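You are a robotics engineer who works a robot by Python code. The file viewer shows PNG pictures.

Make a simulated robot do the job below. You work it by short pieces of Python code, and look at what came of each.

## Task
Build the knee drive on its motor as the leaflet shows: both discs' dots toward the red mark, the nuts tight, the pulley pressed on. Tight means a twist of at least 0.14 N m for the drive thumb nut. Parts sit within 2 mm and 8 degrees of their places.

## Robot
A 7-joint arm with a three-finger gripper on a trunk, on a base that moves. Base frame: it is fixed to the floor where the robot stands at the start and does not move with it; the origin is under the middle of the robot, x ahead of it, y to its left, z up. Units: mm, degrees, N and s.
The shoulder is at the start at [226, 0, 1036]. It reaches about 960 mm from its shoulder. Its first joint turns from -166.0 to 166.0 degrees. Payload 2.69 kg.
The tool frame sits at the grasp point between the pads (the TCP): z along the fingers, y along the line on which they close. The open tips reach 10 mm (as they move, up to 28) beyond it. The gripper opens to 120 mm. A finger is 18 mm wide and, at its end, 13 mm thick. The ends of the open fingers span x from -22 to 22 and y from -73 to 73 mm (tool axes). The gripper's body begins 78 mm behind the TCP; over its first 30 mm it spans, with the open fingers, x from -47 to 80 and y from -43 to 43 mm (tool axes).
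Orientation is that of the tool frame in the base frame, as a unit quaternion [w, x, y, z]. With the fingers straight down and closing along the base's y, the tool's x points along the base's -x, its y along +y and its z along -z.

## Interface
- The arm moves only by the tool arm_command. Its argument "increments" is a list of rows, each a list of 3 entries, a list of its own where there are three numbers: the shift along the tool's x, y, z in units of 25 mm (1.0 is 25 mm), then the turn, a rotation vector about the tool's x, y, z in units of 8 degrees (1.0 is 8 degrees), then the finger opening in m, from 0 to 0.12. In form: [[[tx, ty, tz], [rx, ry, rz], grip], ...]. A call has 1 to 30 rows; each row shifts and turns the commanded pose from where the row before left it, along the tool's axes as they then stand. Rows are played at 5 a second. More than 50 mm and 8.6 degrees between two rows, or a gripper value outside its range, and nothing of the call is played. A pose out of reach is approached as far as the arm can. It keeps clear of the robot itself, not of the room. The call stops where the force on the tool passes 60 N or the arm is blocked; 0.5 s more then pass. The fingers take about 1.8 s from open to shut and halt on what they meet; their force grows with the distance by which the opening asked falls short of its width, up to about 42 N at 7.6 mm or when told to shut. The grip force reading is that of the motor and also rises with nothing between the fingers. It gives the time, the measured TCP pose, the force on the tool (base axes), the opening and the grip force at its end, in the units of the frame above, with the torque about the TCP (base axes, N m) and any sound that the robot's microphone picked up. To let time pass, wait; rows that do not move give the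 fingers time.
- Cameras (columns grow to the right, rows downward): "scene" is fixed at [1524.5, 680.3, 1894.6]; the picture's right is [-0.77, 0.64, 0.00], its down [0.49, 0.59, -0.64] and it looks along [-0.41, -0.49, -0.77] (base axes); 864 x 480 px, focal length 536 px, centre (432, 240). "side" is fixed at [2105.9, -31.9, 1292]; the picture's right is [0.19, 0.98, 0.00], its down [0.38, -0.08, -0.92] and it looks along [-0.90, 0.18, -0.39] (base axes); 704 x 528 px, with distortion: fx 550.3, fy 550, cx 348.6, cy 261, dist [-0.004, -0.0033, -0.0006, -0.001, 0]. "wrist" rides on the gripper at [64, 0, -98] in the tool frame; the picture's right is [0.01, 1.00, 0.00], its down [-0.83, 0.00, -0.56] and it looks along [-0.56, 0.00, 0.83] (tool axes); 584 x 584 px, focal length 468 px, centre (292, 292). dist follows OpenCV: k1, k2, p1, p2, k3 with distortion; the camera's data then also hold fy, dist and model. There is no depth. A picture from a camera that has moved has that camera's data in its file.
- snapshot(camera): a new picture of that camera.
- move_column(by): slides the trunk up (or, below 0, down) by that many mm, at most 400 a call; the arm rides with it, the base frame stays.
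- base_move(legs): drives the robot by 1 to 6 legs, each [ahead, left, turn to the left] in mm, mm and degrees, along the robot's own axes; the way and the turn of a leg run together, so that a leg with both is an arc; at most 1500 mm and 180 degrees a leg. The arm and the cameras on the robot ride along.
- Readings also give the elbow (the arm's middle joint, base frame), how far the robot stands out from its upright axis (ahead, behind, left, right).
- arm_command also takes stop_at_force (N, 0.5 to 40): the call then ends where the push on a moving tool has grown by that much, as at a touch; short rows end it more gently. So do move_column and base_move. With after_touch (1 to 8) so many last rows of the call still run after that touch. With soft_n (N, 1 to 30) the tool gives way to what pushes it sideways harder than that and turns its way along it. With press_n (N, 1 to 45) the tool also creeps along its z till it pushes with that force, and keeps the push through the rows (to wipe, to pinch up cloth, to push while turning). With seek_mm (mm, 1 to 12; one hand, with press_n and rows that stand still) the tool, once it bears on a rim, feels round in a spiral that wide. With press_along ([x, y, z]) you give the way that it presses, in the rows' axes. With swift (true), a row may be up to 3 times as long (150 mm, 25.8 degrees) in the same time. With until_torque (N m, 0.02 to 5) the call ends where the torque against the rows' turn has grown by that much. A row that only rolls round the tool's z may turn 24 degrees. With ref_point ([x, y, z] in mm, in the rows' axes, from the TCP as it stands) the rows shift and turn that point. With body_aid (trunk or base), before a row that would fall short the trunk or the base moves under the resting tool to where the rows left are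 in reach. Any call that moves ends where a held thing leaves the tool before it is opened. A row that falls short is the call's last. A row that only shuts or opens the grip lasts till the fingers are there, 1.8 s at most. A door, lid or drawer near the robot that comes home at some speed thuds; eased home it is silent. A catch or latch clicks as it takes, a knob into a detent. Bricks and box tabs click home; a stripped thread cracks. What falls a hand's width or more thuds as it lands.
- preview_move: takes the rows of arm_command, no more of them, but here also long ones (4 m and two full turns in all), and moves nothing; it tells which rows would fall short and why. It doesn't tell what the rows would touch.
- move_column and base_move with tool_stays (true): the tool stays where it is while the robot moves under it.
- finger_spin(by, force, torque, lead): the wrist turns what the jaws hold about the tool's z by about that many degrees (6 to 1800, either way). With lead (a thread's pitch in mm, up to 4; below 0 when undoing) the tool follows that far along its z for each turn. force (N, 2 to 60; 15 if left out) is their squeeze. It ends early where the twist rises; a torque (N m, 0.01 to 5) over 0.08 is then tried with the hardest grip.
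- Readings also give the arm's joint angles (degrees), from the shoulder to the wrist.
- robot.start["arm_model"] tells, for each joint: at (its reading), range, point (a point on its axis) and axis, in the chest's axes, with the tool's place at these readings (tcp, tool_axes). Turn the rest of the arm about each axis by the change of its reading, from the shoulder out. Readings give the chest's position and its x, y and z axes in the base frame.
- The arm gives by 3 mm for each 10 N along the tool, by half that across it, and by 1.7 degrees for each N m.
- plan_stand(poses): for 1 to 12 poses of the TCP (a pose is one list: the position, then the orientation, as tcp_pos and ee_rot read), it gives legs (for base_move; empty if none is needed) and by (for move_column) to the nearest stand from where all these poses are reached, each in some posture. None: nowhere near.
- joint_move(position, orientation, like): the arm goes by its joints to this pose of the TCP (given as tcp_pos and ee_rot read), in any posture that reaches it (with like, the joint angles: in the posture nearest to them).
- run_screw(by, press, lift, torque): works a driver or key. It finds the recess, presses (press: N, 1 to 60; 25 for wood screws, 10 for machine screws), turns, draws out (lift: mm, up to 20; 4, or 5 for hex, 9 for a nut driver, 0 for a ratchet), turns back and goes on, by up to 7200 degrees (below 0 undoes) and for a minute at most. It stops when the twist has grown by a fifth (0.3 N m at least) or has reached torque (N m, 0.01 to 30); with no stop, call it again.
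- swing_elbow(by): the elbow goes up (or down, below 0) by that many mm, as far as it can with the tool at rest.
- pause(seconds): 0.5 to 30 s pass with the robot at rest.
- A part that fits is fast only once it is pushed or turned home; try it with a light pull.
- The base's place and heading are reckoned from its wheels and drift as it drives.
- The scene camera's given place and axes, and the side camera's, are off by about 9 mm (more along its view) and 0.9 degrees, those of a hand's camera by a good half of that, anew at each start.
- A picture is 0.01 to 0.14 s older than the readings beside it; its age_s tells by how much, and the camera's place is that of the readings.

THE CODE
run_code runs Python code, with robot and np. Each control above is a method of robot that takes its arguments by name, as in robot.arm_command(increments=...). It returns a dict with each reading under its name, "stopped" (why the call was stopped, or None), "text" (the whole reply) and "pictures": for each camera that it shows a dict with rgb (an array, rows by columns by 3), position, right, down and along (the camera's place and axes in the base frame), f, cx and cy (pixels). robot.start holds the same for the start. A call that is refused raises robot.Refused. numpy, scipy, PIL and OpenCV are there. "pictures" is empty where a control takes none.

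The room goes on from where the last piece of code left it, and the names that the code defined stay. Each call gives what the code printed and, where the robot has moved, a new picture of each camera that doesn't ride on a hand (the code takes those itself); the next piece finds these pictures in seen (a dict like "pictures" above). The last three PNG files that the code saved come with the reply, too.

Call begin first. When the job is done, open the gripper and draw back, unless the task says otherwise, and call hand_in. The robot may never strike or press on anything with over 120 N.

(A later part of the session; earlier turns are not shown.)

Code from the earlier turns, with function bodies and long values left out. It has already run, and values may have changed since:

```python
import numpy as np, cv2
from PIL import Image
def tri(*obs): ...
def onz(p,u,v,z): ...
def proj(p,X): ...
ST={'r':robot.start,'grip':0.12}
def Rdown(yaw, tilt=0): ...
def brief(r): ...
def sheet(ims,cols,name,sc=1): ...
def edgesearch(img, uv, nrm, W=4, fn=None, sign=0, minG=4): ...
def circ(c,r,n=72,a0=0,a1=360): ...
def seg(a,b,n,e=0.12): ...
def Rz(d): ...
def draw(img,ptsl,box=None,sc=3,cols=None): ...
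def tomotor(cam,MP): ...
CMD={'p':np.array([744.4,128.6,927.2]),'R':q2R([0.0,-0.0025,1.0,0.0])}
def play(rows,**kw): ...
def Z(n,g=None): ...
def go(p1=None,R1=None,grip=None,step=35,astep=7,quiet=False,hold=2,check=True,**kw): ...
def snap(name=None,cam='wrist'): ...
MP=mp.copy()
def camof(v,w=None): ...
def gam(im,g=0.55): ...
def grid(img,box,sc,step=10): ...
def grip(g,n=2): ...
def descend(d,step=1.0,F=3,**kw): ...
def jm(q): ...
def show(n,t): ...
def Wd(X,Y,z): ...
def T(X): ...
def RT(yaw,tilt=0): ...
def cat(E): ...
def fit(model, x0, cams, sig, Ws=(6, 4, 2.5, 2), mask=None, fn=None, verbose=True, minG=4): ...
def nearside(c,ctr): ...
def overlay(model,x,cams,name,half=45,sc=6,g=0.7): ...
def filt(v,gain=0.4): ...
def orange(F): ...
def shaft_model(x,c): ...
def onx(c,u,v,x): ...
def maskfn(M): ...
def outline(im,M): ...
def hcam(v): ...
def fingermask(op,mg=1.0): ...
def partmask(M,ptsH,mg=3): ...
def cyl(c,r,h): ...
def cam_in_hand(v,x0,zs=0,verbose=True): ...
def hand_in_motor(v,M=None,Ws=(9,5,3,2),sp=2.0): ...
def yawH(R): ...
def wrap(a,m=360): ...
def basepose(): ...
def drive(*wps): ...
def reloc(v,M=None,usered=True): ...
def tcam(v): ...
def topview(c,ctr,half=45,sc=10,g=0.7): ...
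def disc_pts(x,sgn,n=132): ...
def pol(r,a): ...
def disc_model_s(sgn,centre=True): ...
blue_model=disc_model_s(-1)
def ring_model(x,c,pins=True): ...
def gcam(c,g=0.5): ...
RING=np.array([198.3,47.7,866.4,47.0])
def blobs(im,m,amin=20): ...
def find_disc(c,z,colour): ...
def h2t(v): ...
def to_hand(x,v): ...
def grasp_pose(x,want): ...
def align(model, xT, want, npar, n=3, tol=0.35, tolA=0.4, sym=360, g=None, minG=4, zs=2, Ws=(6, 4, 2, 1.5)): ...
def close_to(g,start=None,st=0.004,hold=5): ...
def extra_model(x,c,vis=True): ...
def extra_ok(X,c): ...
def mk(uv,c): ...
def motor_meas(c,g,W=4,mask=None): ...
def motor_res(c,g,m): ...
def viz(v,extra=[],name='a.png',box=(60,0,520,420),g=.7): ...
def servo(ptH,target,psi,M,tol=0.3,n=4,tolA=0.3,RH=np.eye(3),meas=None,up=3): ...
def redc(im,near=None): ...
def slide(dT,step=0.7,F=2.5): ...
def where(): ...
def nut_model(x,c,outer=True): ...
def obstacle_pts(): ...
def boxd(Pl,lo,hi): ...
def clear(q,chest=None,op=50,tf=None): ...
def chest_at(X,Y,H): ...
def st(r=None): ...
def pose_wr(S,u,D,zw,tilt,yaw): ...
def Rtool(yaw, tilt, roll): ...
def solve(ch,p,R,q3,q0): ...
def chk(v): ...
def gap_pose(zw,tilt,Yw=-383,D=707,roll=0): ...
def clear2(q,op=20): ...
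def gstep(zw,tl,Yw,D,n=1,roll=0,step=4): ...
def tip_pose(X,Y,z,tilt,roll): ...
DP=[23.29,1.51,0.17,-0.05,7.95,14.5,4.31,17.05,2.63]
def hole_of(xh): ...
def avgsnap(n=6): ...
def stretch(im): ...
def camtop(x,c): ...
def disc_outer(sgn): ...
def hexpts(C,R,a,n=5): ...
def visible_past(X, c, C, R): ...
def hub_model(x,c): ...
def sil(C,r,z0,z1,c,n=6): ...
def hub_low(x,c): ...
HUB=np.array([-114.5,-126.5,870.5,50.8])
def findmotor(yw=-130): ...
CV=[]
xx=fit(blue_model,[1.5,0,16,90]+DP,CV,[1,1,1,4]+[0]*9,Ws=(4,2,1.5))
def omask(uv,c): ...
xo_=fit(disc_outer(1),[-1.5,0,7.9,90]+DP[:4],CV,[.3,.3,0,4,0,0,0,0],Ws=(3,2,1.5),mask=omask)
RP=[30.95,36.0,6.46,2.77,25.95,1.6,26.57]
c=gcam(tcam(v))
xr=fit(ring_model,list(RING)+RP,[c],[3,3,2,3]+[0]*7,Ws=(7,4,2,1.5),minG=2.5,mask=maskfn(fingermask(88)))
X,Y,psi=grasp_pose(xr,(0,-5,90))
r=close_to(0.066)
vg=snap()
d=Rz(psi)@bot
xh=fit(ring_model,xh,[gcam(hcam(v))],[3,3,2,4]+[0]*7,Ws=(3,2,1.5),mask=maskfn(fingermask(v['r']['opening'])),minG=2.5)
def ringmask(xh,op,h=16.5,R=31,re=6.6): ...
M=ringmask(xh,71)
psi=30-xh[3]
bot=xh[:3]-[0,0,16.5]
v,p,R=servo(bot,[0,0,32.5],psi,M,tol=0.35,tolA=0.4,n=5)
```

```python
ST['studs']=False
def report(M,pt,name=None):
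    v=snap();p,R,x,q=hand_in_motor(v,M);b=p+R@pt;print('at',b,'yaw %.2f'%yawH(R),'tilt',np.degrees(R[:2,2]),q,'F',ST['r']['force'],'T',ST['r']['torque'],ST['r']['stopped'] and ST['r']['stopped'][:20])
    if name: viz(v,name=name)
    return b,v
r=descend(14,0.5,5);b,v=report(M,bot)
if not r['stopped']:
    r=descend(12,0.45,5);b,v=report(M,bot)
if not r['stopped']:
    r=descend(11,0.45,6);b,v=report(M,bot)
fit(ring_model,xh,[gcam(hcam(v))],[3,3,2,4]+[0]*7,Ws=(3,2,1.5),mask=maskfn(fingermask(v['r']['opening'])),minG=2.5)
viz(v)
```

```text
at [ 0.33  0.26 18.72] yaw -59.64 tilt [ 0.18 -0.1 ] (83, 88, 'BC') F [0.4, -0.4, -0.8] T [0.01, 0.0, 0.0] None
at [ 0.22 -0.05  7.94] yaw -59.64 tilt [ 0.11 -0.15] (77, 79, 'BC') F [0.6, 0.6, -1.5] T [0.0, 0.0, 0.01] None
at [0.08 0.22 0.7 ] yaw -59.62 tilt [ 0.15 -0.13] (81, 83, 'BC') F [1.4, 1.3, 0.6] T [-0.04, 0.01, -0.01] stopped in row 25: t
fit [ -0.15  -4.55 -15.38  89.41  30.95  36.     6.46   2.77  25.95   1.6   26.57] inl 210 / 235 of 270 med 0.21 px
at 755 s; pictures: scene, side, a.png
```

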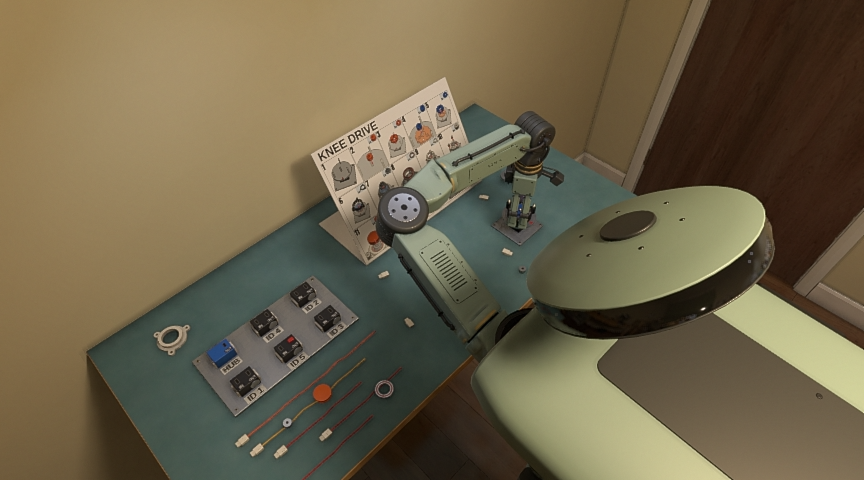

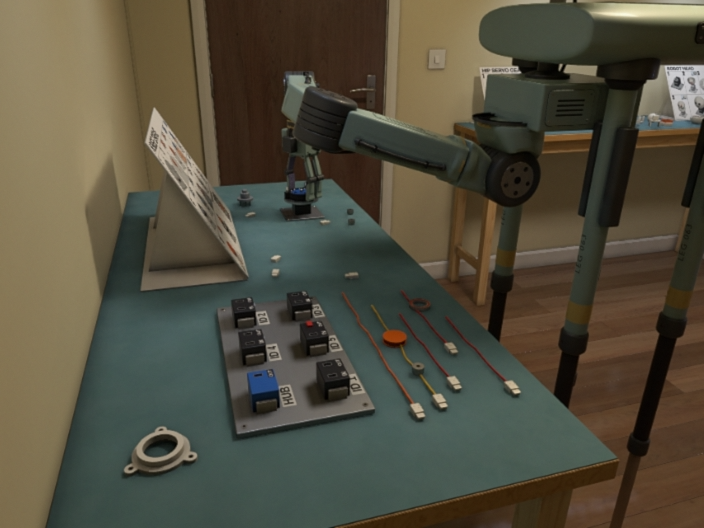

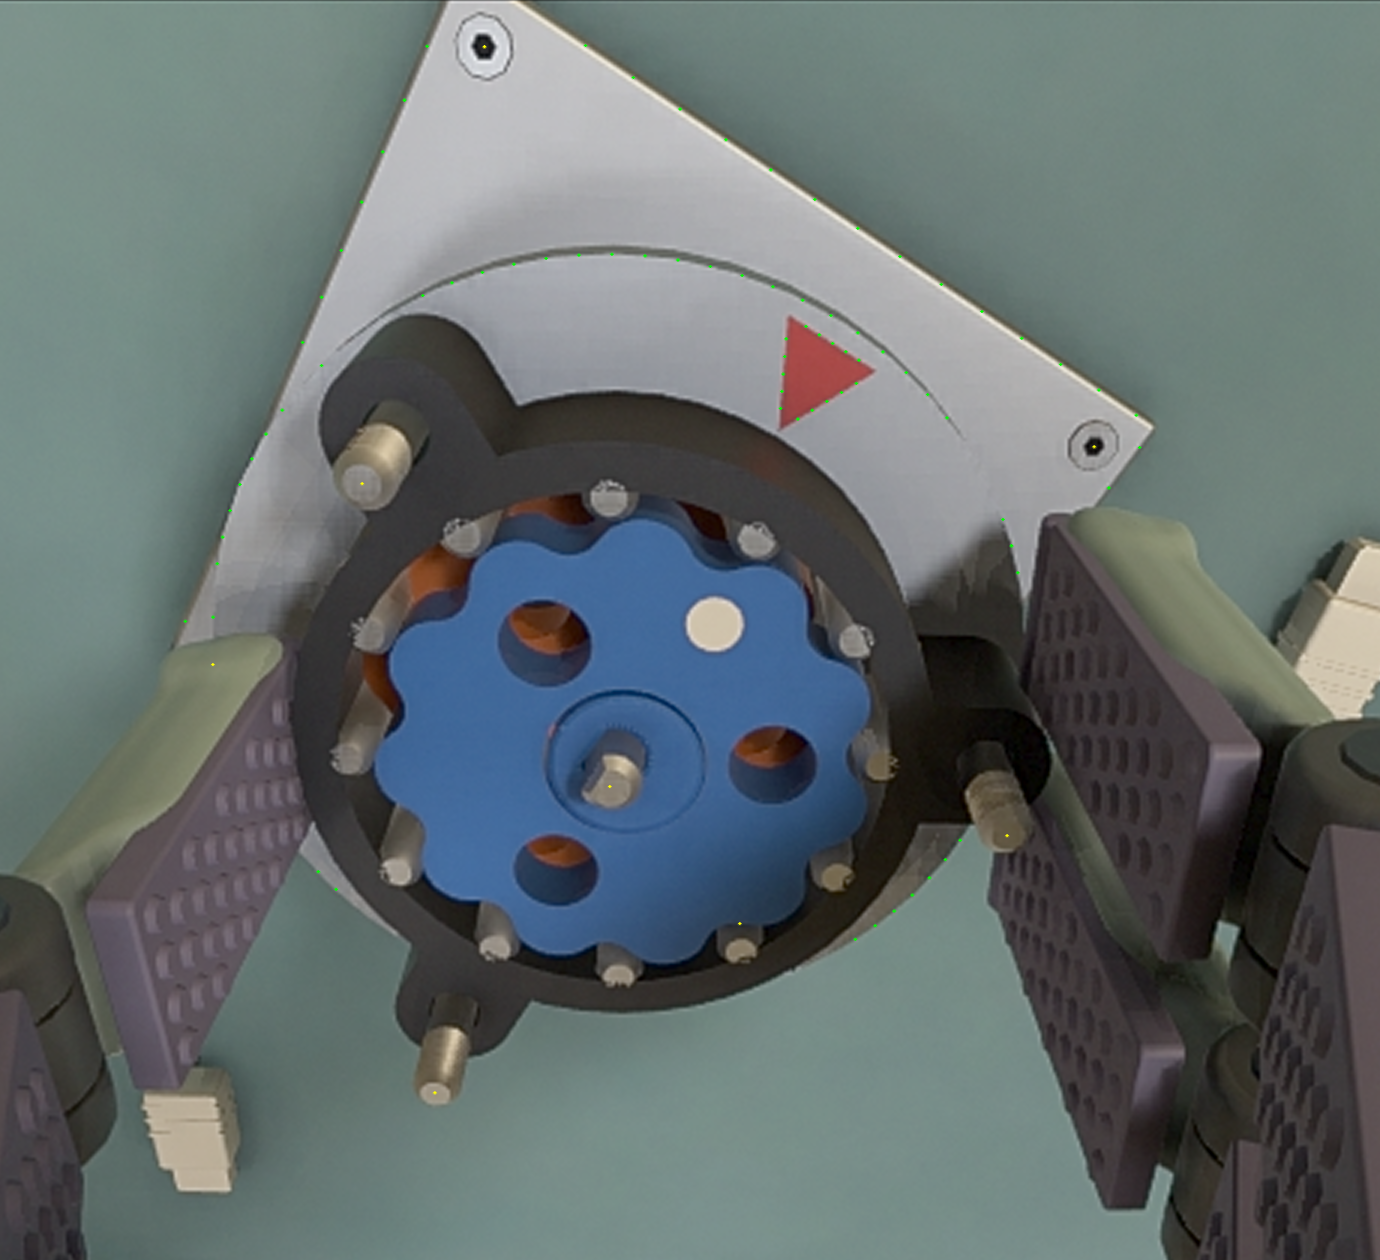

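```python
grip(0.082);r=go(CMD['p']+[0,0,40],step=3,stop_at_force=4,quiet=True);print(r['stopped']);grip(0.12)
MA=np.zeros((584,584),np.uint8)
def asm_mask(v,op,parts):
    # hide the assembled parts (cylinders in the motor frame) from the motor fit
    c=tomotor(camof(v),MP);M=fingermask(op,2)
    for C,r_,h in parts:
        m=np.zeros_like(M);cv2.fillConvexPoly(m,cv2.convexHull(np.round(proj(c,cyl(C,r_,h))).astype(np.int32)),1);M|=cv2.dilate(m,np.ones((9,9),np.uint8))
    return M
ASM=[(np.array([0,0,17.]),31,17)]+[(pol(36,k)+[0,0,17],6.6,17) for k in (30,150,270)]
def meas_asm(v,M=None):
    MM=asm_mask(v,v['r']['opening'],ASM)
    if M is not None: MM|=M
    return hand_in_motor(v,MM)
ST['studs']=True
CV=[]
for yw in (-57,-150):
    go(Wd(0,0,970),RT(yw),quiet=True);v=snap();filt(v);p,R,x,q=meas_asm(v);CV.append(v['c']);print(q)
xx=fit(blue_model,[1.5,0,16,90]+DP,CV,[1,1,1,4]+[0]*9,Ws=(3,2,1.5))
xr=fit(ring_model,[0,0,17,30]+RP,[gcam(c) for c in CV],[1,1,1,4]+[0]*7,Ws=(3,2,1.5),minG=2.5)
go(Wd(-60,-60,990),RT(-150),quiet=True)
# hub: pins at hand angles 90,210,330
psi=HUB[3]-90-120;print(psi)
r=go(Wd(HUB[0]+8,HUB[1]+3,940),RT(psi),grip=0.06);print(r['joint angles'],T(r['elbow']))
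v=snap('a.png');filt(v)
```

```text
None
(107, 107, 'ABC')
(95, 98, 'BCD')
fit [ 1.38 -0.09 15.88 89.97 23.29  1.51  0.17 -0.05  7.95 14.5   4.31 17.05  2.63] inl 459 / 460 of 460 med 0.12 px
fit [ 0.15  0.09 16.95 29.77 30.95 36.    6.46  2.77 25.95  1.6  26.57] inl 454 / 516 of 540 med 0.17 px
-159.2
t 767.0 p [650.0, 2.1, 941.2] yaw -156.2 z [-0.002, 0.002, -1.0] F [0.9, -0.5, 0.8] T [0.0, 0.0, -0.02] open 59.5 gf 0.0 stop None
    ['mean force: [-0.62, -0.63, -0.15]', "joints allow a turn about the tool's z of: [170.0, -170.0]"]
[20.5, 101.2, 85.9, 52.0, -96.5, -100.0, -6.2] [ 224.96    0.73 1107.7 ]
at 767 s; pictures: scene, side, a.png
```

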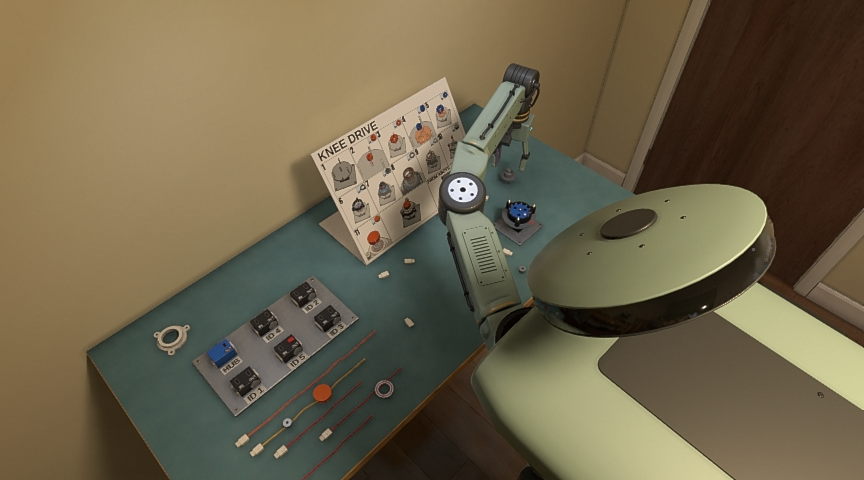

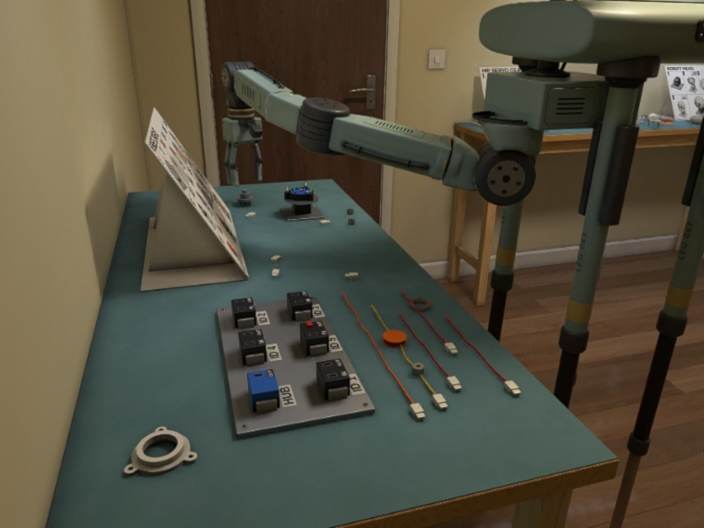

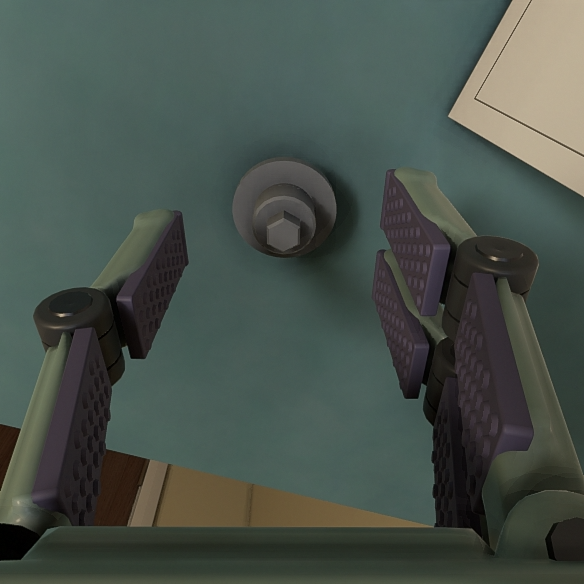

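```python
def hub_model(x,c):
    cx,cy,z,a,Rf,hb,Rb,hh,Rx=x;C=np.array([cx,cy,z]);b=nearside(c,C)
    return cat([circ(C,Rf,48,b-135,b+135),circ(C,Rb,12,b-65,b+65),circ(C+[0,0,hb],Rb,14,b-75,b+75),hexpts(C+[0,0,hh],Rx,a-30,7)])
c=gcam(tcam(v),.7)
HP=[20.9,12.9,12.0,21.6,6.6]
xu=fit(hub_model,list(HUB)+HP,[c],[3,3,0,4,.2,1,.2,1,1],Ws=(7,4,2,1.5),minG=2)
X,Y,psi=grasp_pose(xu,(0,0.4,210));psi=wrap(psi)
go(Wd(X,Y,925),RT(psi),grip=0.046,quiet=True,step=6,stop_at_force=3)
r=go(Wd(X,Y,900.3),RT(psi),quiet=True,step=3,stop_at_force=3);print(r['stopped'])
xu[4:]=[20.9,xu[5],12.0,xu[7],xu[8]]
xh,v=align(hub_model,xu,(0,0.4,210),5,tol=0.5,tolA=1.5,g=0.7,minG=2,n=2)
fit(hub_model,xh,[gcam(hcam(v),.7)],[3,3,2,4,0,1,0,1,1],Ws=(3,2,1.5),minG=2,mask=maskfn(fingermask(46)))
overlay(hub_model,xh,[hcam(v)],'a.png',85,5,.6)
```

```text
fit [-114.56 -127.29  870.5    50.66   20.89   13.04   12.11   20.64    6.92] inl 113 / 114 of 116 med 0.07 px
None
in hand [  0.17   0.29 -30.77 210.31] e [ 0.17 -0.11] 0.31
fit [  0.24   0.28 -31.01 210.1   20.9   12.89  12.    20.86   6.91] inl 109 / 115 of 116 med 0.21 px
at 771 s; pictures: scene, side, a.png
```

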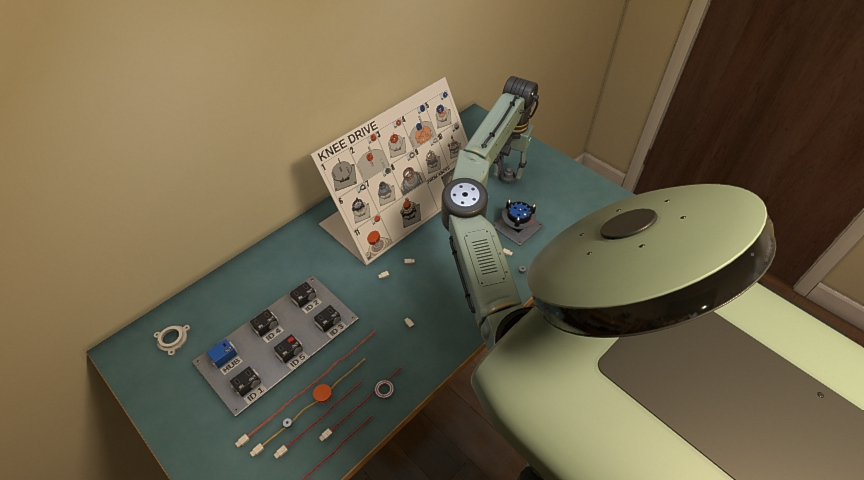

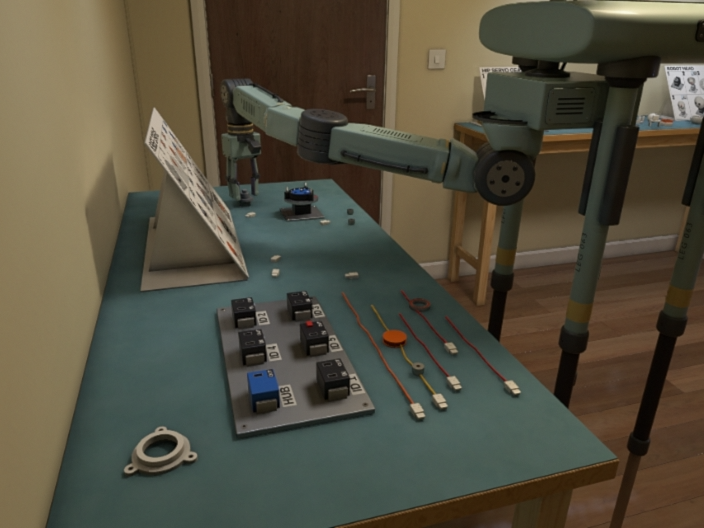

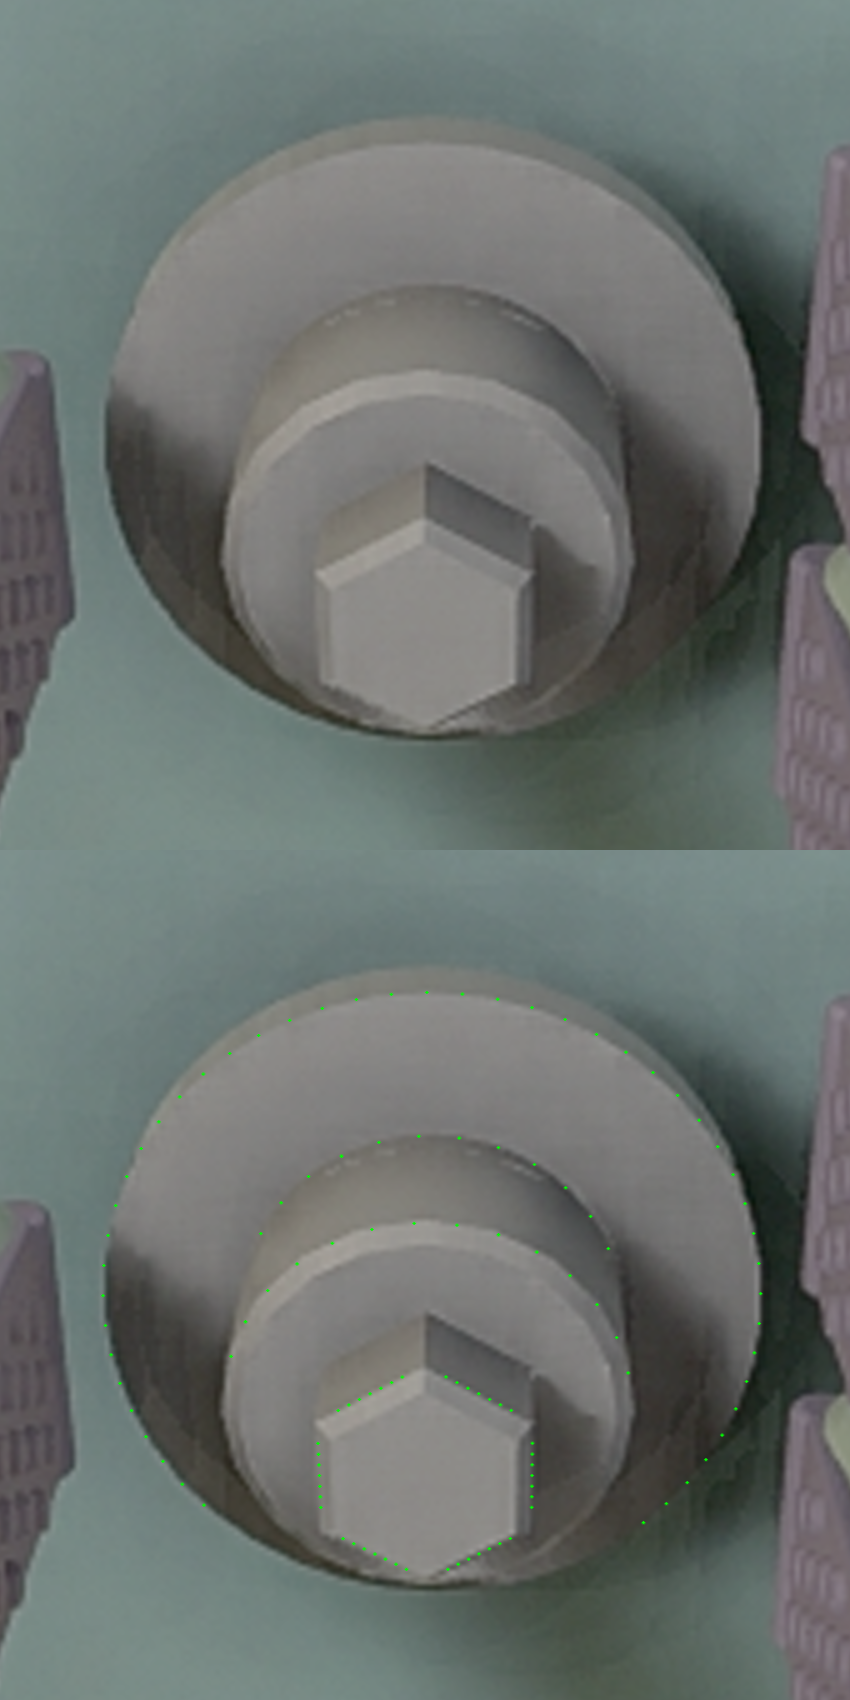

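```python
HP=[20.9,12.9,12.0,20.85,6.92]
r=close_to(0.018)
vg=snap();xh=fit(hub_model,list(xh[:4])+HP,[gcam(hcam(vg),.7)],[3,3,2,4]+[0]*5,Ws=(4,2,1.5),minG=2,mask=maskfn(fingermask(vg['r']['opening'])))
go(CMD['p']+[0,0,90],quiet=True,step=15)
psi=150-xh[3];bot=xh[:3]-[0,0,20.4]
go(Wd(0,0,990),RT(psi),quiet=True)
go(Wd(-0.3,-0.3,MP[2]-bot[2]+21),RT(psi),quiet=True,step=4,stop_at_force=3)
v=snap();filt(v)
xh2=fit(hub_model,xh,[gcam(hcam(v),.7)],[3,3,2,4]+[0]*5,Ws=(3,2,1.5),minG=2,mask=maskfn(fingermask(v['r']['opening'])))
xh=(xh+xh2)/2;psi=149.8-xh[3];bot=xh[:3]-[0,0,20.4]
M=partmask(fingermask(23,2),np.vstack([cyl(xh[:3],21,5),cyl(xh[:3]+[0,0,22],8,8)]))
v,p,R=servo(bot,[0,-0.1,18.5],psi,M,tol=0.3,tolA=0.4,n=5,meas=meas_asm);viz(v,[proj(hcam(v),hub_model(xh,hcam(v))[0])])
```

```text
t 774.0 p [640.1, -1.4, 900.7] yaw -156.7 z [-0.001, 0.004, -1.0] F [0.0, 0.1, 0.5] T [0.0, 0.02, -0.02] open 23.9 gf 26.4 stop None
    ['mean force: [0.09, -0.01, 0.07]', "joints allow a turn about the tool's z of: [170.0, -170.0]"]
fit [  0.09   0.5  -30.41 210.01  20.9   12.9   12.    20.85   6.92] inl 74 / 77 of 116 med 0.21 px
fit [  0.11   0.5  -30.34 209.31  20.9   12.9   12.    20.85   6.92] inl 77 / 79 of 116 med 0.23 px
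0 err [-0.22 -0.79  4.01] ang [-0.21 -0.03 -0.22] (86, 88, 'AC') F [-0.2, 0.2, -0.3]
1 err [-0.29 -0.78  0.41] ang [-0.19 -0.03 -0.2 ] (85, 87, 'AC') F [-1.3, -0.3, -0.4]
2 err [0.06 0.1  0.25] ang [-0.2  -0.04 -0.21] (87, 89, 'ABC') F [0.3, 0.0, -0.8]
at 784 s; pictures: scene, side, a.png
```

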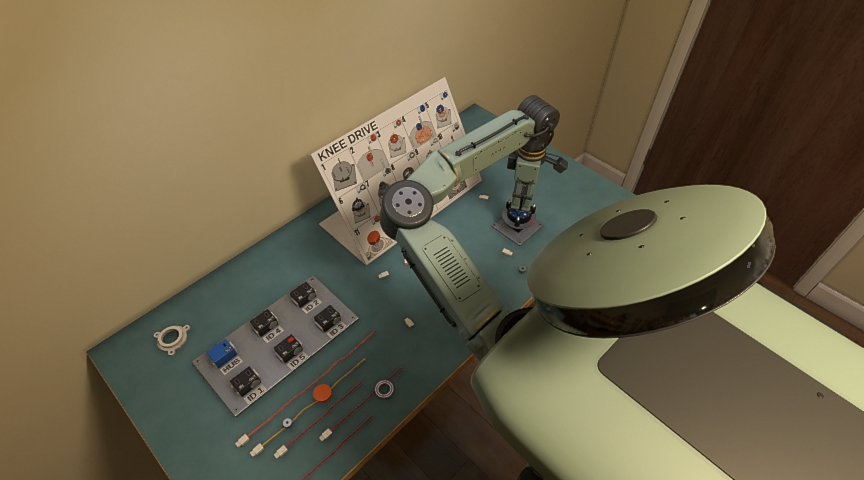

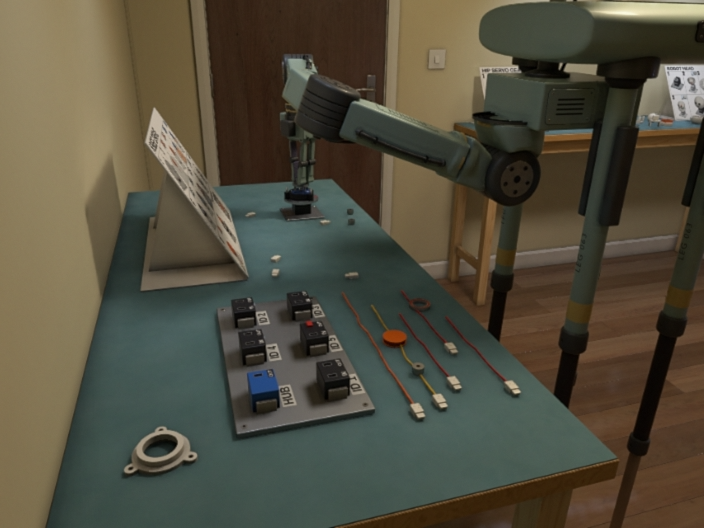

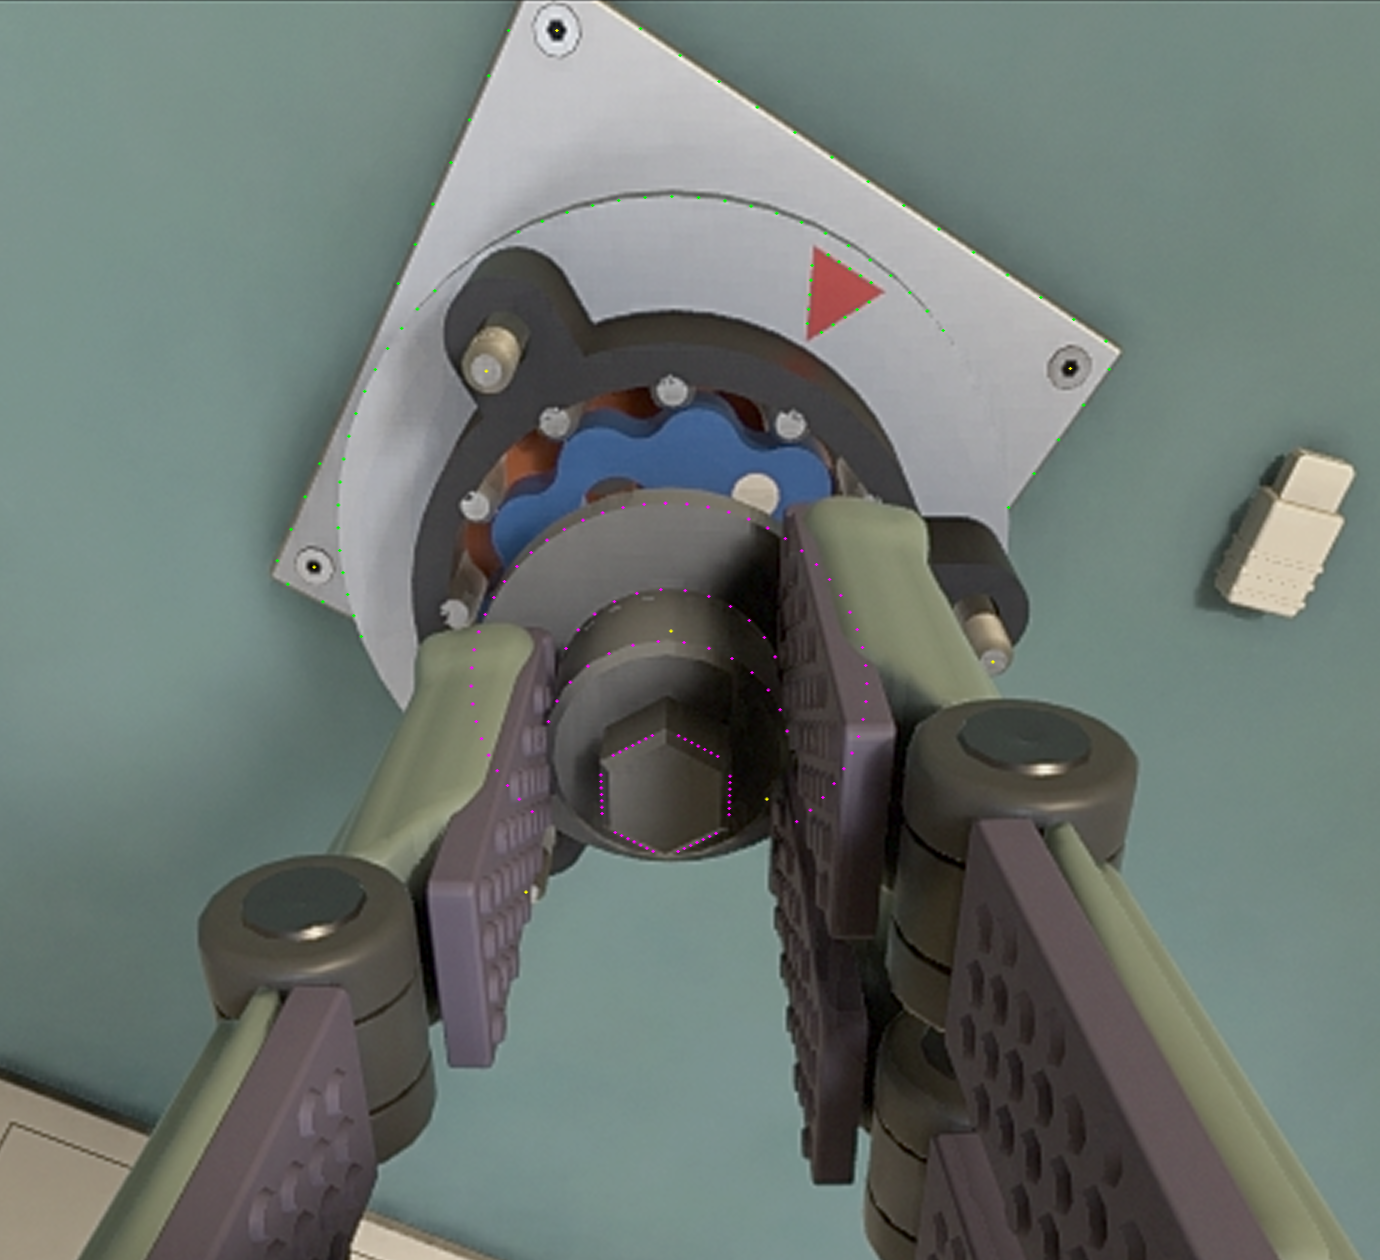

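```python
def report(M,pt,name=None):
    v=snap();p,R,x,q=meas_asm(v,M);b=p+R@pt;print('at',b,'yaw %.2f'%yawH(R),'tilt',np.degrees(R[:2,2]),q,'F',ST['r']['force'],'T',ST['r']['torque'],ST['r']['stopped'] and ST['r']['stopped'][:20])
    if name: viz(v,name=name)
    return b,v
r=descend(8,0.45,4);b,v=report(M,bot)
if not r['stopped']:
    r=descend(7,0.45,4);b,v=report(M,bot)
if not r['stopped']:
    r=descend(7,0.45,6);b,v=report(M,bot)
fit(hub_model,xh,[gcam(hcam(v),.7)],[3,3,2,4]+[0]*5,Ws=(3,2,1.5),minG=2,mask=maskfn(fingermask(v['r']['opening'])))
viz(v)
```

```text
at [-0.    0.12 10.87] yaw -60.08 tilt [-0.02  0.2 ] (84, 86, 'BC') F [0.0, -0.5, 0.8] T [0.05, -0.02, -0.02] None
at [-0.14  0.01  4.93] yaw -60.07 tilt [-0.01  0.21] (87, 87, 'BC') F [-0.9, 0.9, 0.8] T [-0.02, -0.01, -0.01] None
at [-0.07  0.1   1.82] yaw -60.04 tilt [0.02 0.21] (85, 87, 'BC') F [0.2, -0.4, 0.4] T [0.04, 0.03, 0.04] stopped in row 16: t
fit [  0.03   0.54 -30.14 209.27  20.9   12.9   12.    20.85   6.92] inl 74 / 77 of 116 med 0.20 px
at 795 s; pictures: scene, side, a.png
```

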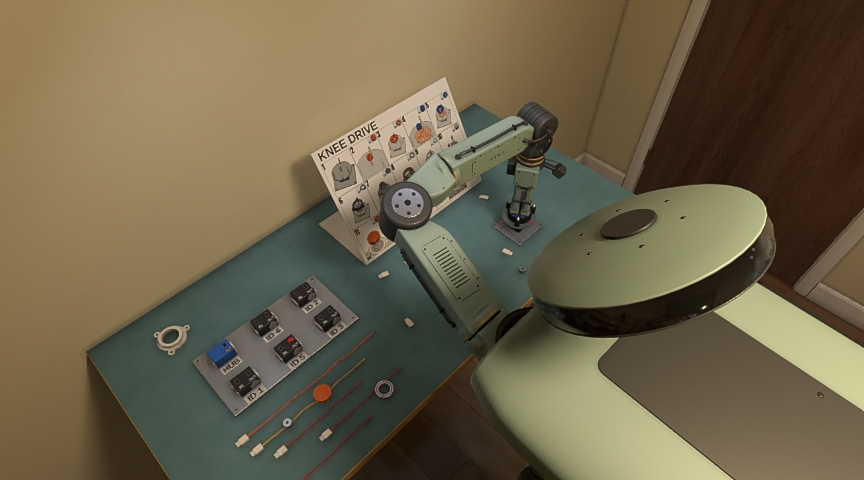

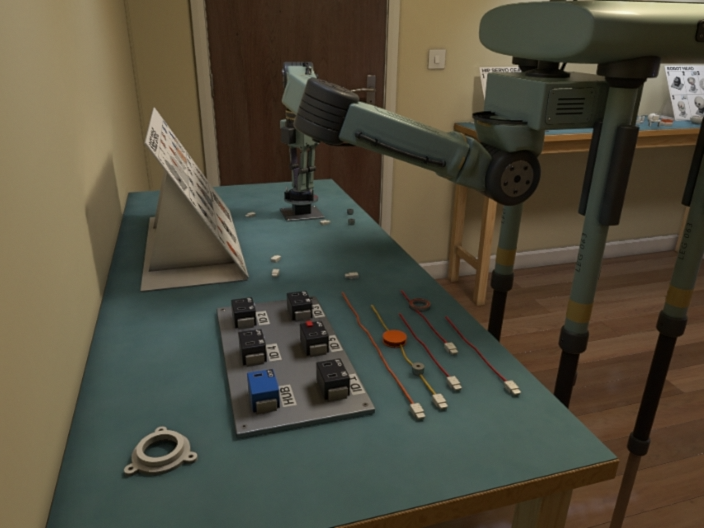

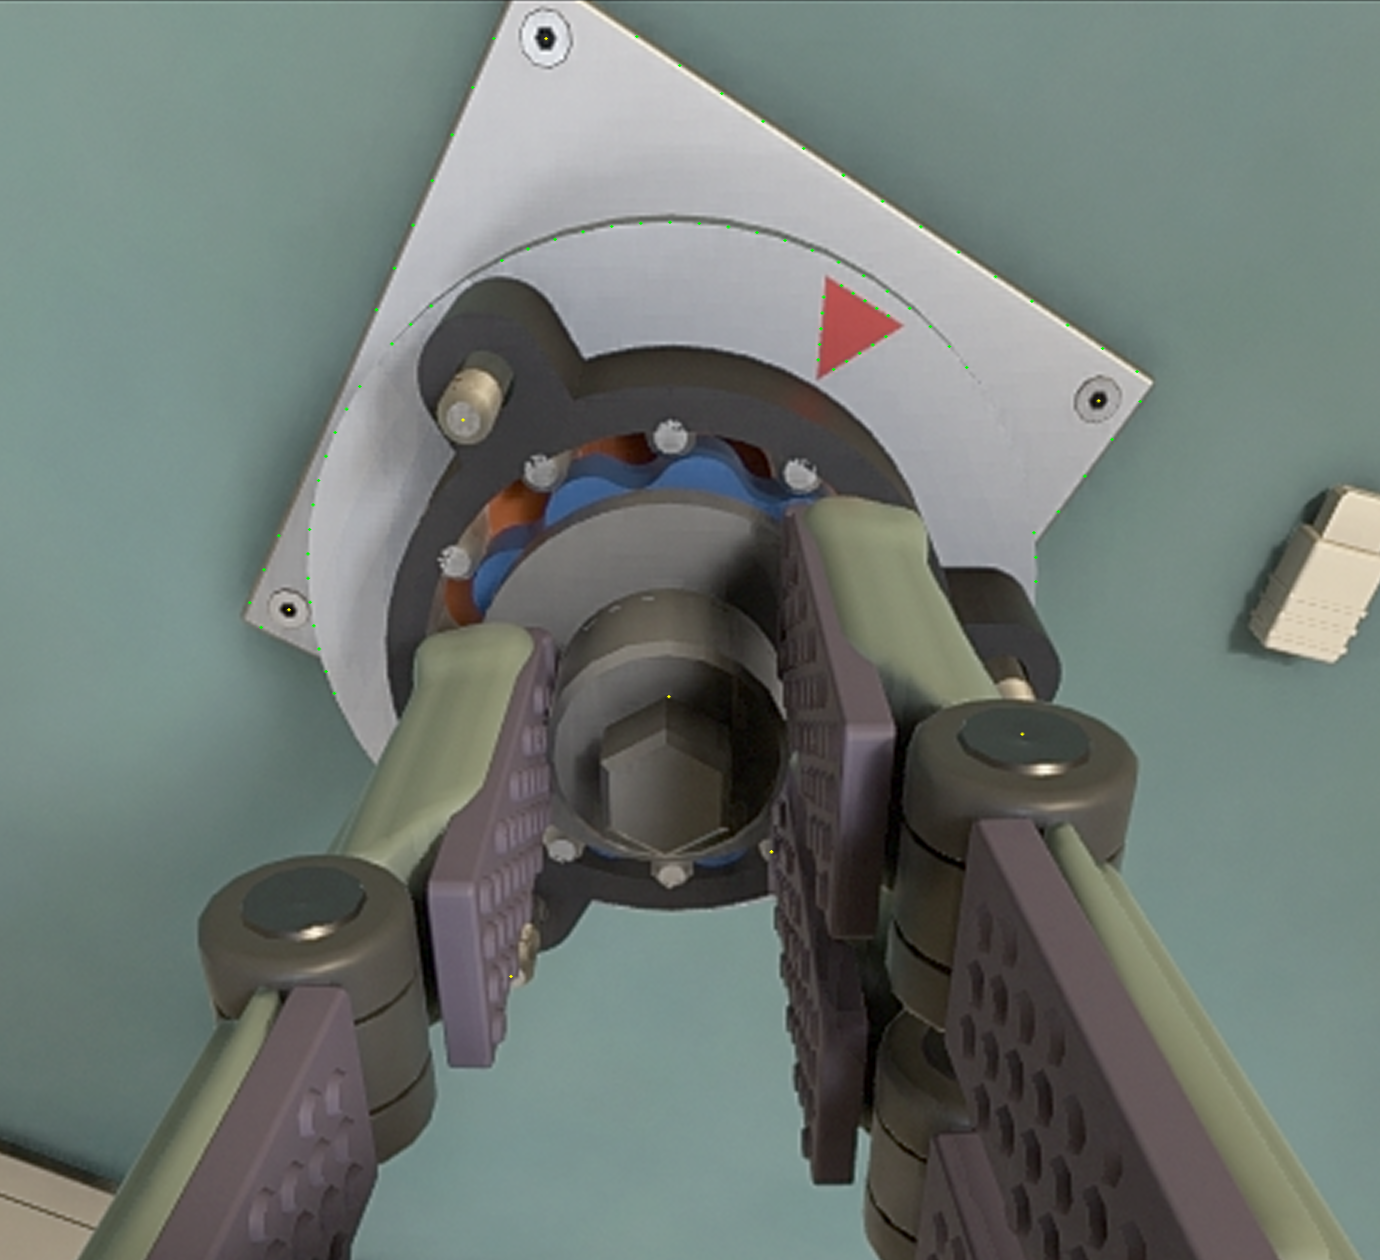

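```python
import inspect
r=play([[[0,0,0],[0,0,0],g] for g in (0.022,0.026,0.030,0.034)]+Z(4,0.034));brief(r)
r=go(CMD['p']+[0,0,12],step=2,check=False,stop_at_force=4)
r=go(CMD['p']+[0,0,25],step=5,check=False,stop_at_force=4)
grip(0.10,5)
v1=snap('a.png')
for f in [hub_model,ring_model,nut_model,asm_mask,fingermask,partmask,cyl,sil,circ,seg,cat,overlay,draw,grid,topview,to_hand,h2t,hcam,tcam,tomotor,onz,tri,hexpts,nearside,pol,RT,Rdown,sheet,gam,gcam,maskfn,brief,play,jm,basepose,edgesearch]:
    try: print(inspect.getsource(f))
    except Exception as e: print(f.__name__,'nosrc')
print(HP,RP,ASM)
```

```text
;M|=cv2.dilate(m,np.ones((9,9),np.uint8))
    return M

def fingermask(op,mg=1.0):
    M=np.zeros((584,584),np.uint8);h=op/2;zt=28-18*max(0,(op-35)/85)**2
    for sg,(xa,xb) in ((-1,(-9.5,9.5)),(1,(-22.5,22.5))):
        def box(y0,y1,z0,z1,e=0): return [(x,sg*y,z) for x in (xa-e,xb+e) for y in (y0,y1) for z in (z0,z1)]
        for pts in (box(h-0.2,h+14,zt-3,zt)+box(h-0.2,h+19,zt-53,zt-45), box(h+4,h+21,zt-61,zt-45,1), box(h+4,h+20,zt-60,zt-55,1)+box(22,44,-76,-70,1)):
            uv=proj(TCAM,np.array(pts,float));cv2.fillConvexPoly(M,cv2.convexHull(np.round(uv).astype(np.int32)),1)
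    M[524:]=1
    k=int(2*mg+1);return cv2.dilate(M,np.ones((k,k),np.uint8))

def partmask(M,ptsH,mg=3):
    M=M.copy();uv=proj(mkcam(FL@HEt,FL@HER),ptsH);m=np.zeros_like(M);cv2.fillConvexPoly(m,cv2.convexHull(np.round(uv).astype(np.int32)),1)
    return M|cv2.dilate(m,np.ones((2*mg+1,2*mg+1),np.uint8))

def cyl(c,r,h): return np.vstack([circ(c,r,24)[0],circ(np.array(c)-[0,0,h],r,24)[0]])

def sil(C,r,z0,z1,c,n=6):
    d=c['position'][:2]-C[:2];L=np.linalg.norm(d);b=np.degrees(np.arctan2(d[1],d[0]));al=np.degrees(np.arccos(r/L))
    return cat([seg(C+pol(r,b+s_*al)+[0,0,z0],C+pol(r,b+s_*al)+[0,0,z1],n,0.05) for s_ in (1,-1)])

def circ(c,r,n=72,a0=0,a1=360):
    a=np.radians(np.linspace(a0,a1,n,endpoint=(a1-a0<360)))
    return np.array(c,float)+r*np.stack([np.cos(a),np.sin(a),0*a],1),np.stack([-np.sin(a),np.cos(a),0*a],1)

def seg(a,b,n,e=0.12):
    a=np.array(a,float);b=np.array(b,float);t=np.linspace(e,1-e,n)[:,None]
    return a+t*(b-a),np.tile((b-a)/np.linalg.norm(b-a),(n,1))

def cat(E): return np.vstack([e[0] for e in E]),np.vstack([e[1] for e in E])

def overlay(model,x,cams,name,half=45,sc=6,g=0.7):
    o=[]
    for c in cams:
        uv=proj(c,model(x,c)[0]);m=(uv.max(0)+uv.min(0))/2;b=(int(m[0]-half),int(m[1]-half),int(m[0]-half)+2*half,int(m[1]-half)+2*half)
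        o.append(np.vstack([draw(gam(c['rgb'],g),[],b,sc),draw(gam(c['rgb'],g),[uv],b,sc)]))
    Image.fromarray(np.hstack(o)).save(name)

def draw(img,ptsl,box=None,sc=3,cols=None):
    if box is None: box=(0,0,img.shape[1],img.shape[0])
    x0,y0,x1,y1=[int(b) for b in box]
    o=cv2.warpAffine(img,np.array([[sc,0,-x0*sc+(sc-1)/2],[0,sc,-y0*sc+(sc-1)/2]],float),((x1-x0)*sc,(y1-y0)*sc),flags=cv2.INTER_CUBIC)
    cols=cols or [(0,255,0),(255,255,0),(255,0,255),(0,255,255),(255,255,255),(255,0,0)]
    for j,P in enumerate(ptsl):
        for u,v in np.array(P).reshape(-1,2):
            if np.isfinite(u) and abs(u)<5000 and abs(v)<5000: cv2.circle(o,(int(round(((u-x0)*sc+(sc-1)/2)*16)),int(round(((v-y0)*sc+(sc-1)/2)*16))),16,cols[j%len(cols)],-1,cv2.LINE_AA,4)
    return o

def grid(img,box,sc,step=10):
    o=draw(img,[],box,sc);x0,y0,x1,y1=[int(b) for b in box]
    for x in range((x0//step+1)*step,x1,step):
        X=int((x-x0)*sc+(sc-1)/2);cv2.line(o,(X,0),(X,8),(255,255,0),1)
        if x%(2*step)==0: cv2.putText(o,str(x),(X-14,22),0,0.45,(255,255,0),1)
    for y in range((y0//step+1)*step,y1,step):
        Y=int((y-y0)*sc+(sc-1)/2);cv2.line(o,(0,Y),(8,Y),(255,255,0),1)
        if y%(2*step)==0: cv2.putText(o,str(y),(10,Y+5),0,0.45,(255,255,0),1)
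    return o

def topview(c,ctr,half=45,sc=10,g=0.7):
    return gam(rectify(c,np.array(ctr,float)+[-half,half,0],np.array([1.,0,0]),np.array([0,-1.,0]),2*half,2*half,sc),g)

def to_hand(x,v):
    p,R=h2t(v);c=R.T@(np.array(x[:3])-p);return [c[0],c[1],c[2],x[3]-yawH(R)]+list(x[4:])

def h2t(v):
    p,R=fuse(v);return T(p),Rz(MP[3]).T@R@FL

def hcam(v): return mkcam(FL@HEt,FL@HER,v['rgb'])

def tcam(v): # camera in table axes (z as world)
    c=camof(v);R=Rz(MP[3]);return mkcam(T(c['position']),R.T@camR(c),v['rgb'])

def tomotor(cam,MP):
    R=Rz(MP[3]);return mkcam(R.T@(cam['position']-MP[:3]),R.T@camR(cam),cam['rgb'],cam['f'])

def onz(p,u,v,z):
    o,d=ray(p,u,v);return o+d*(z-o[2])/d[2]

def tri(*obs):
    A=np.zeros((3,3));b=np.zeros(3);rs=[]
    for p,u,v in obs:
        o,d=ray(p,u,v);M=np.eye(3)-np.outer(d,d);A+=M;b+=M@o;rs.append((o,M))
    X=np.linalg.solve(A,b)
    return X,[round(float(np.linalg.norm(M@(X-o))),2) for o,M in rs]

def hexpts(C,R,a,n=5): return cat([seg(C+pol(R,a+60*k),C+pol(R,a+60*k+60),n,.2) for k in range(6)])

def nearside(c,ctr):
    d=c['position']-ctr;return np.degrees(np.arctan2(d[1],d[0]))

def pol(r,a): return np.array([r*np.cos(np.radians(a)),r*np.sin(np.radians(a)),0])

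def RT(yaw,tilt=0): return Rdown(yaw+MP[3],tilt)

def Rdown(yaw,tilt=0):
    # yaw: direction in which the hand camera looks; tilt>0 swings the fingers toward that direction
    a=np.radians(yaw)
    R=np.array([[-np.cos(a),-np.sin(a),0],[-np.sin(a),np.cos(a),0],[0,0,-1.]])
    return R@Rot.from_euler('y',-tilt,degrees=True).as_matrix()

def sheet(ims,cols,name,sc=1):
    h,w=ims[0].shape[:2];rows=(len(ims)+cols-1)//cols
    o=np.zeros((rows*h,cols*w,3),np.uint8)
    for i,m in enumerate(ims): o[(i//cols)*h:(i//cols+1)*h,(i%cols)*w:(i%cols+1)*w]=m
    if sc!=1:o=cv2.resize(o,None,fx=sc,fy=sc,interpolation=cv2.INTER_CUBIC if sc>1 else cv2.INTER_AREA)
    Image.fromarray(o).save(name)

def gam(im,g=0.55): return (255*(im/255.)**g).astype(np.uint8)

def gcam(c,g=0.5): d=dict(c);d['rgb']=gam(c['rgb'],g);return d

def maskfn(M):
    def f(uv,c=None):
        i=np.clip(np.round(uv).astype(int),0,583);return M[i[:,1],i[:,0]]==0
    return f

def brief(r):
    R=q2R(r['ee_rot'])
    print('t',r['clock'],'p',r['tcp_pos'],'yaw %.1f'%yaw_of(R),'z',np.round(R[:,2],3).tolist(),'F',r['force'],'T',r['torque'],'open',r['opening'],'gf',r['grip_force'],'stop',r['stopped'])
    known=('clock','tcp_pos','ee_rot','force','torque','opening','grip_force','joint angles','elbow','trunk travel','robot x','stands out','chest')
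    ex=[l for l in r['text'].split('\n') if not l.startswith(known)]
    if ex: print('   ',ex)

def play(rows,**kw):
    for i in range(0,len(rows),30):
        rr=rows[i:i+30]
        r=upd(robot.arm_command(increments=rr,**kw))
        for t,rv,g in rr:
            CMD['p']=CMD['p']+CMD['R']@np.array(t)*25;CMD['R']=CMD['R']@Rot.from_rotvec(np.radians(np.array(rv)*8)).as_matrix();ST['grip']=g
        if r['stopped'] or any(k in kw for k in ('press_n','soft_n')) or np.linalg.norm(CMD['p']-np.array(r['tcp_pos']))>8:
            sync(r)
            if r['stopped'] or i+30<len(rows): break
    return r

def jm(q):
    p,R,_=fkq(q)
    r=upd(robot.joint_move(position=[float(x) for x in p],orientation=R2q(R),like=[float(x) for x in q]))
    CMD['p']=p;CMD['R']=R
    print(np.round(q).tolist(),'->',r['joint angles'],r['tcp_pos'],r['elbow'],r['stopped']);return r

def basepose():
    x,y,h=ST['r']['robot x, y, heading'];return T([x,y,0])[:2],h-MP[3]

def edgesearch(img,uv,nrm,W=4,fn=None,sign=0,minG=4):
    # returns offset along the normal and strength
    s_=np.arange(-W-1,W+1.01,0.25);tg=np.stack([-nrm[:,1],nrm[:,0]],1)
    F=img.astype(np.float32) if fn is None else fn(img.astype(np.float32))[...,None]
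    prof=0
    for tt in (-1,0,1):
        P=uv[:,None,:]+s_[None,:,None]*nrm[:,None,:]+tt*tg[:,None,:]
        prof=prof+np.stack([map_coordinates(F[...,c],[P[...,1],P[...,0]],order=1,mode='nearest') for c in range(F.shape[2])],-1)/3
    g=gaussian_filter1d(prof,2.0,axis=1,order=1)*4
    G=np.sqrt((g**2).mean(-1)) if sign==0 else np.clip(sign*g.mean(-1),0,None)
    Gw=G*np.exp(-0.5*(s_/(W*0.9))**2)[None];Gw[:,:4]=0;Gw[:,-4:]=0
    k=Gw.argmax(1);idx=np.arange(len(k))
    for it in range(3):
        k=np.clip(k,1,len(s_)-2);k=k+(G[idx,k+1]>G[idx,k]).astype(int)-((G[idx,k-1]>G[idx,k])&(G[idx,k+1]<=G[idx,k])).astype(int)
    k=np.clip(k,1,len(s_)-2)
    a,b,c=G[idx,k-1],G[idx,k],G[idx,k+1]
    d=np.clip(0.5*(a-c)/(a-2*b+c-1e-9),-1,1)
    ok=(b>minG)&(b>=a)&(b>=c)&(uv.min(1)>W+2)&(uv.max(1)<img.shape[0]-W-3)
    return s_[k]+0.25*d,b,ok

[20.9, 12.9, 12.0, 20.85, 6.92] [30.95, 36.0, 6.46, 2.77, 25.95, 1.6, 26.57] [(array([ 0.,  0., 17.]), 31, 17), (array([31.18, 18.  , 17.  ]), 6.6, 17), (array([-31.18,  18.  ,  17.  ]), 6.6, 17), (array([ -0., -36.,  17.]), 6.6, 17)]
at 803 s; pictures: scene, side, a.png
```

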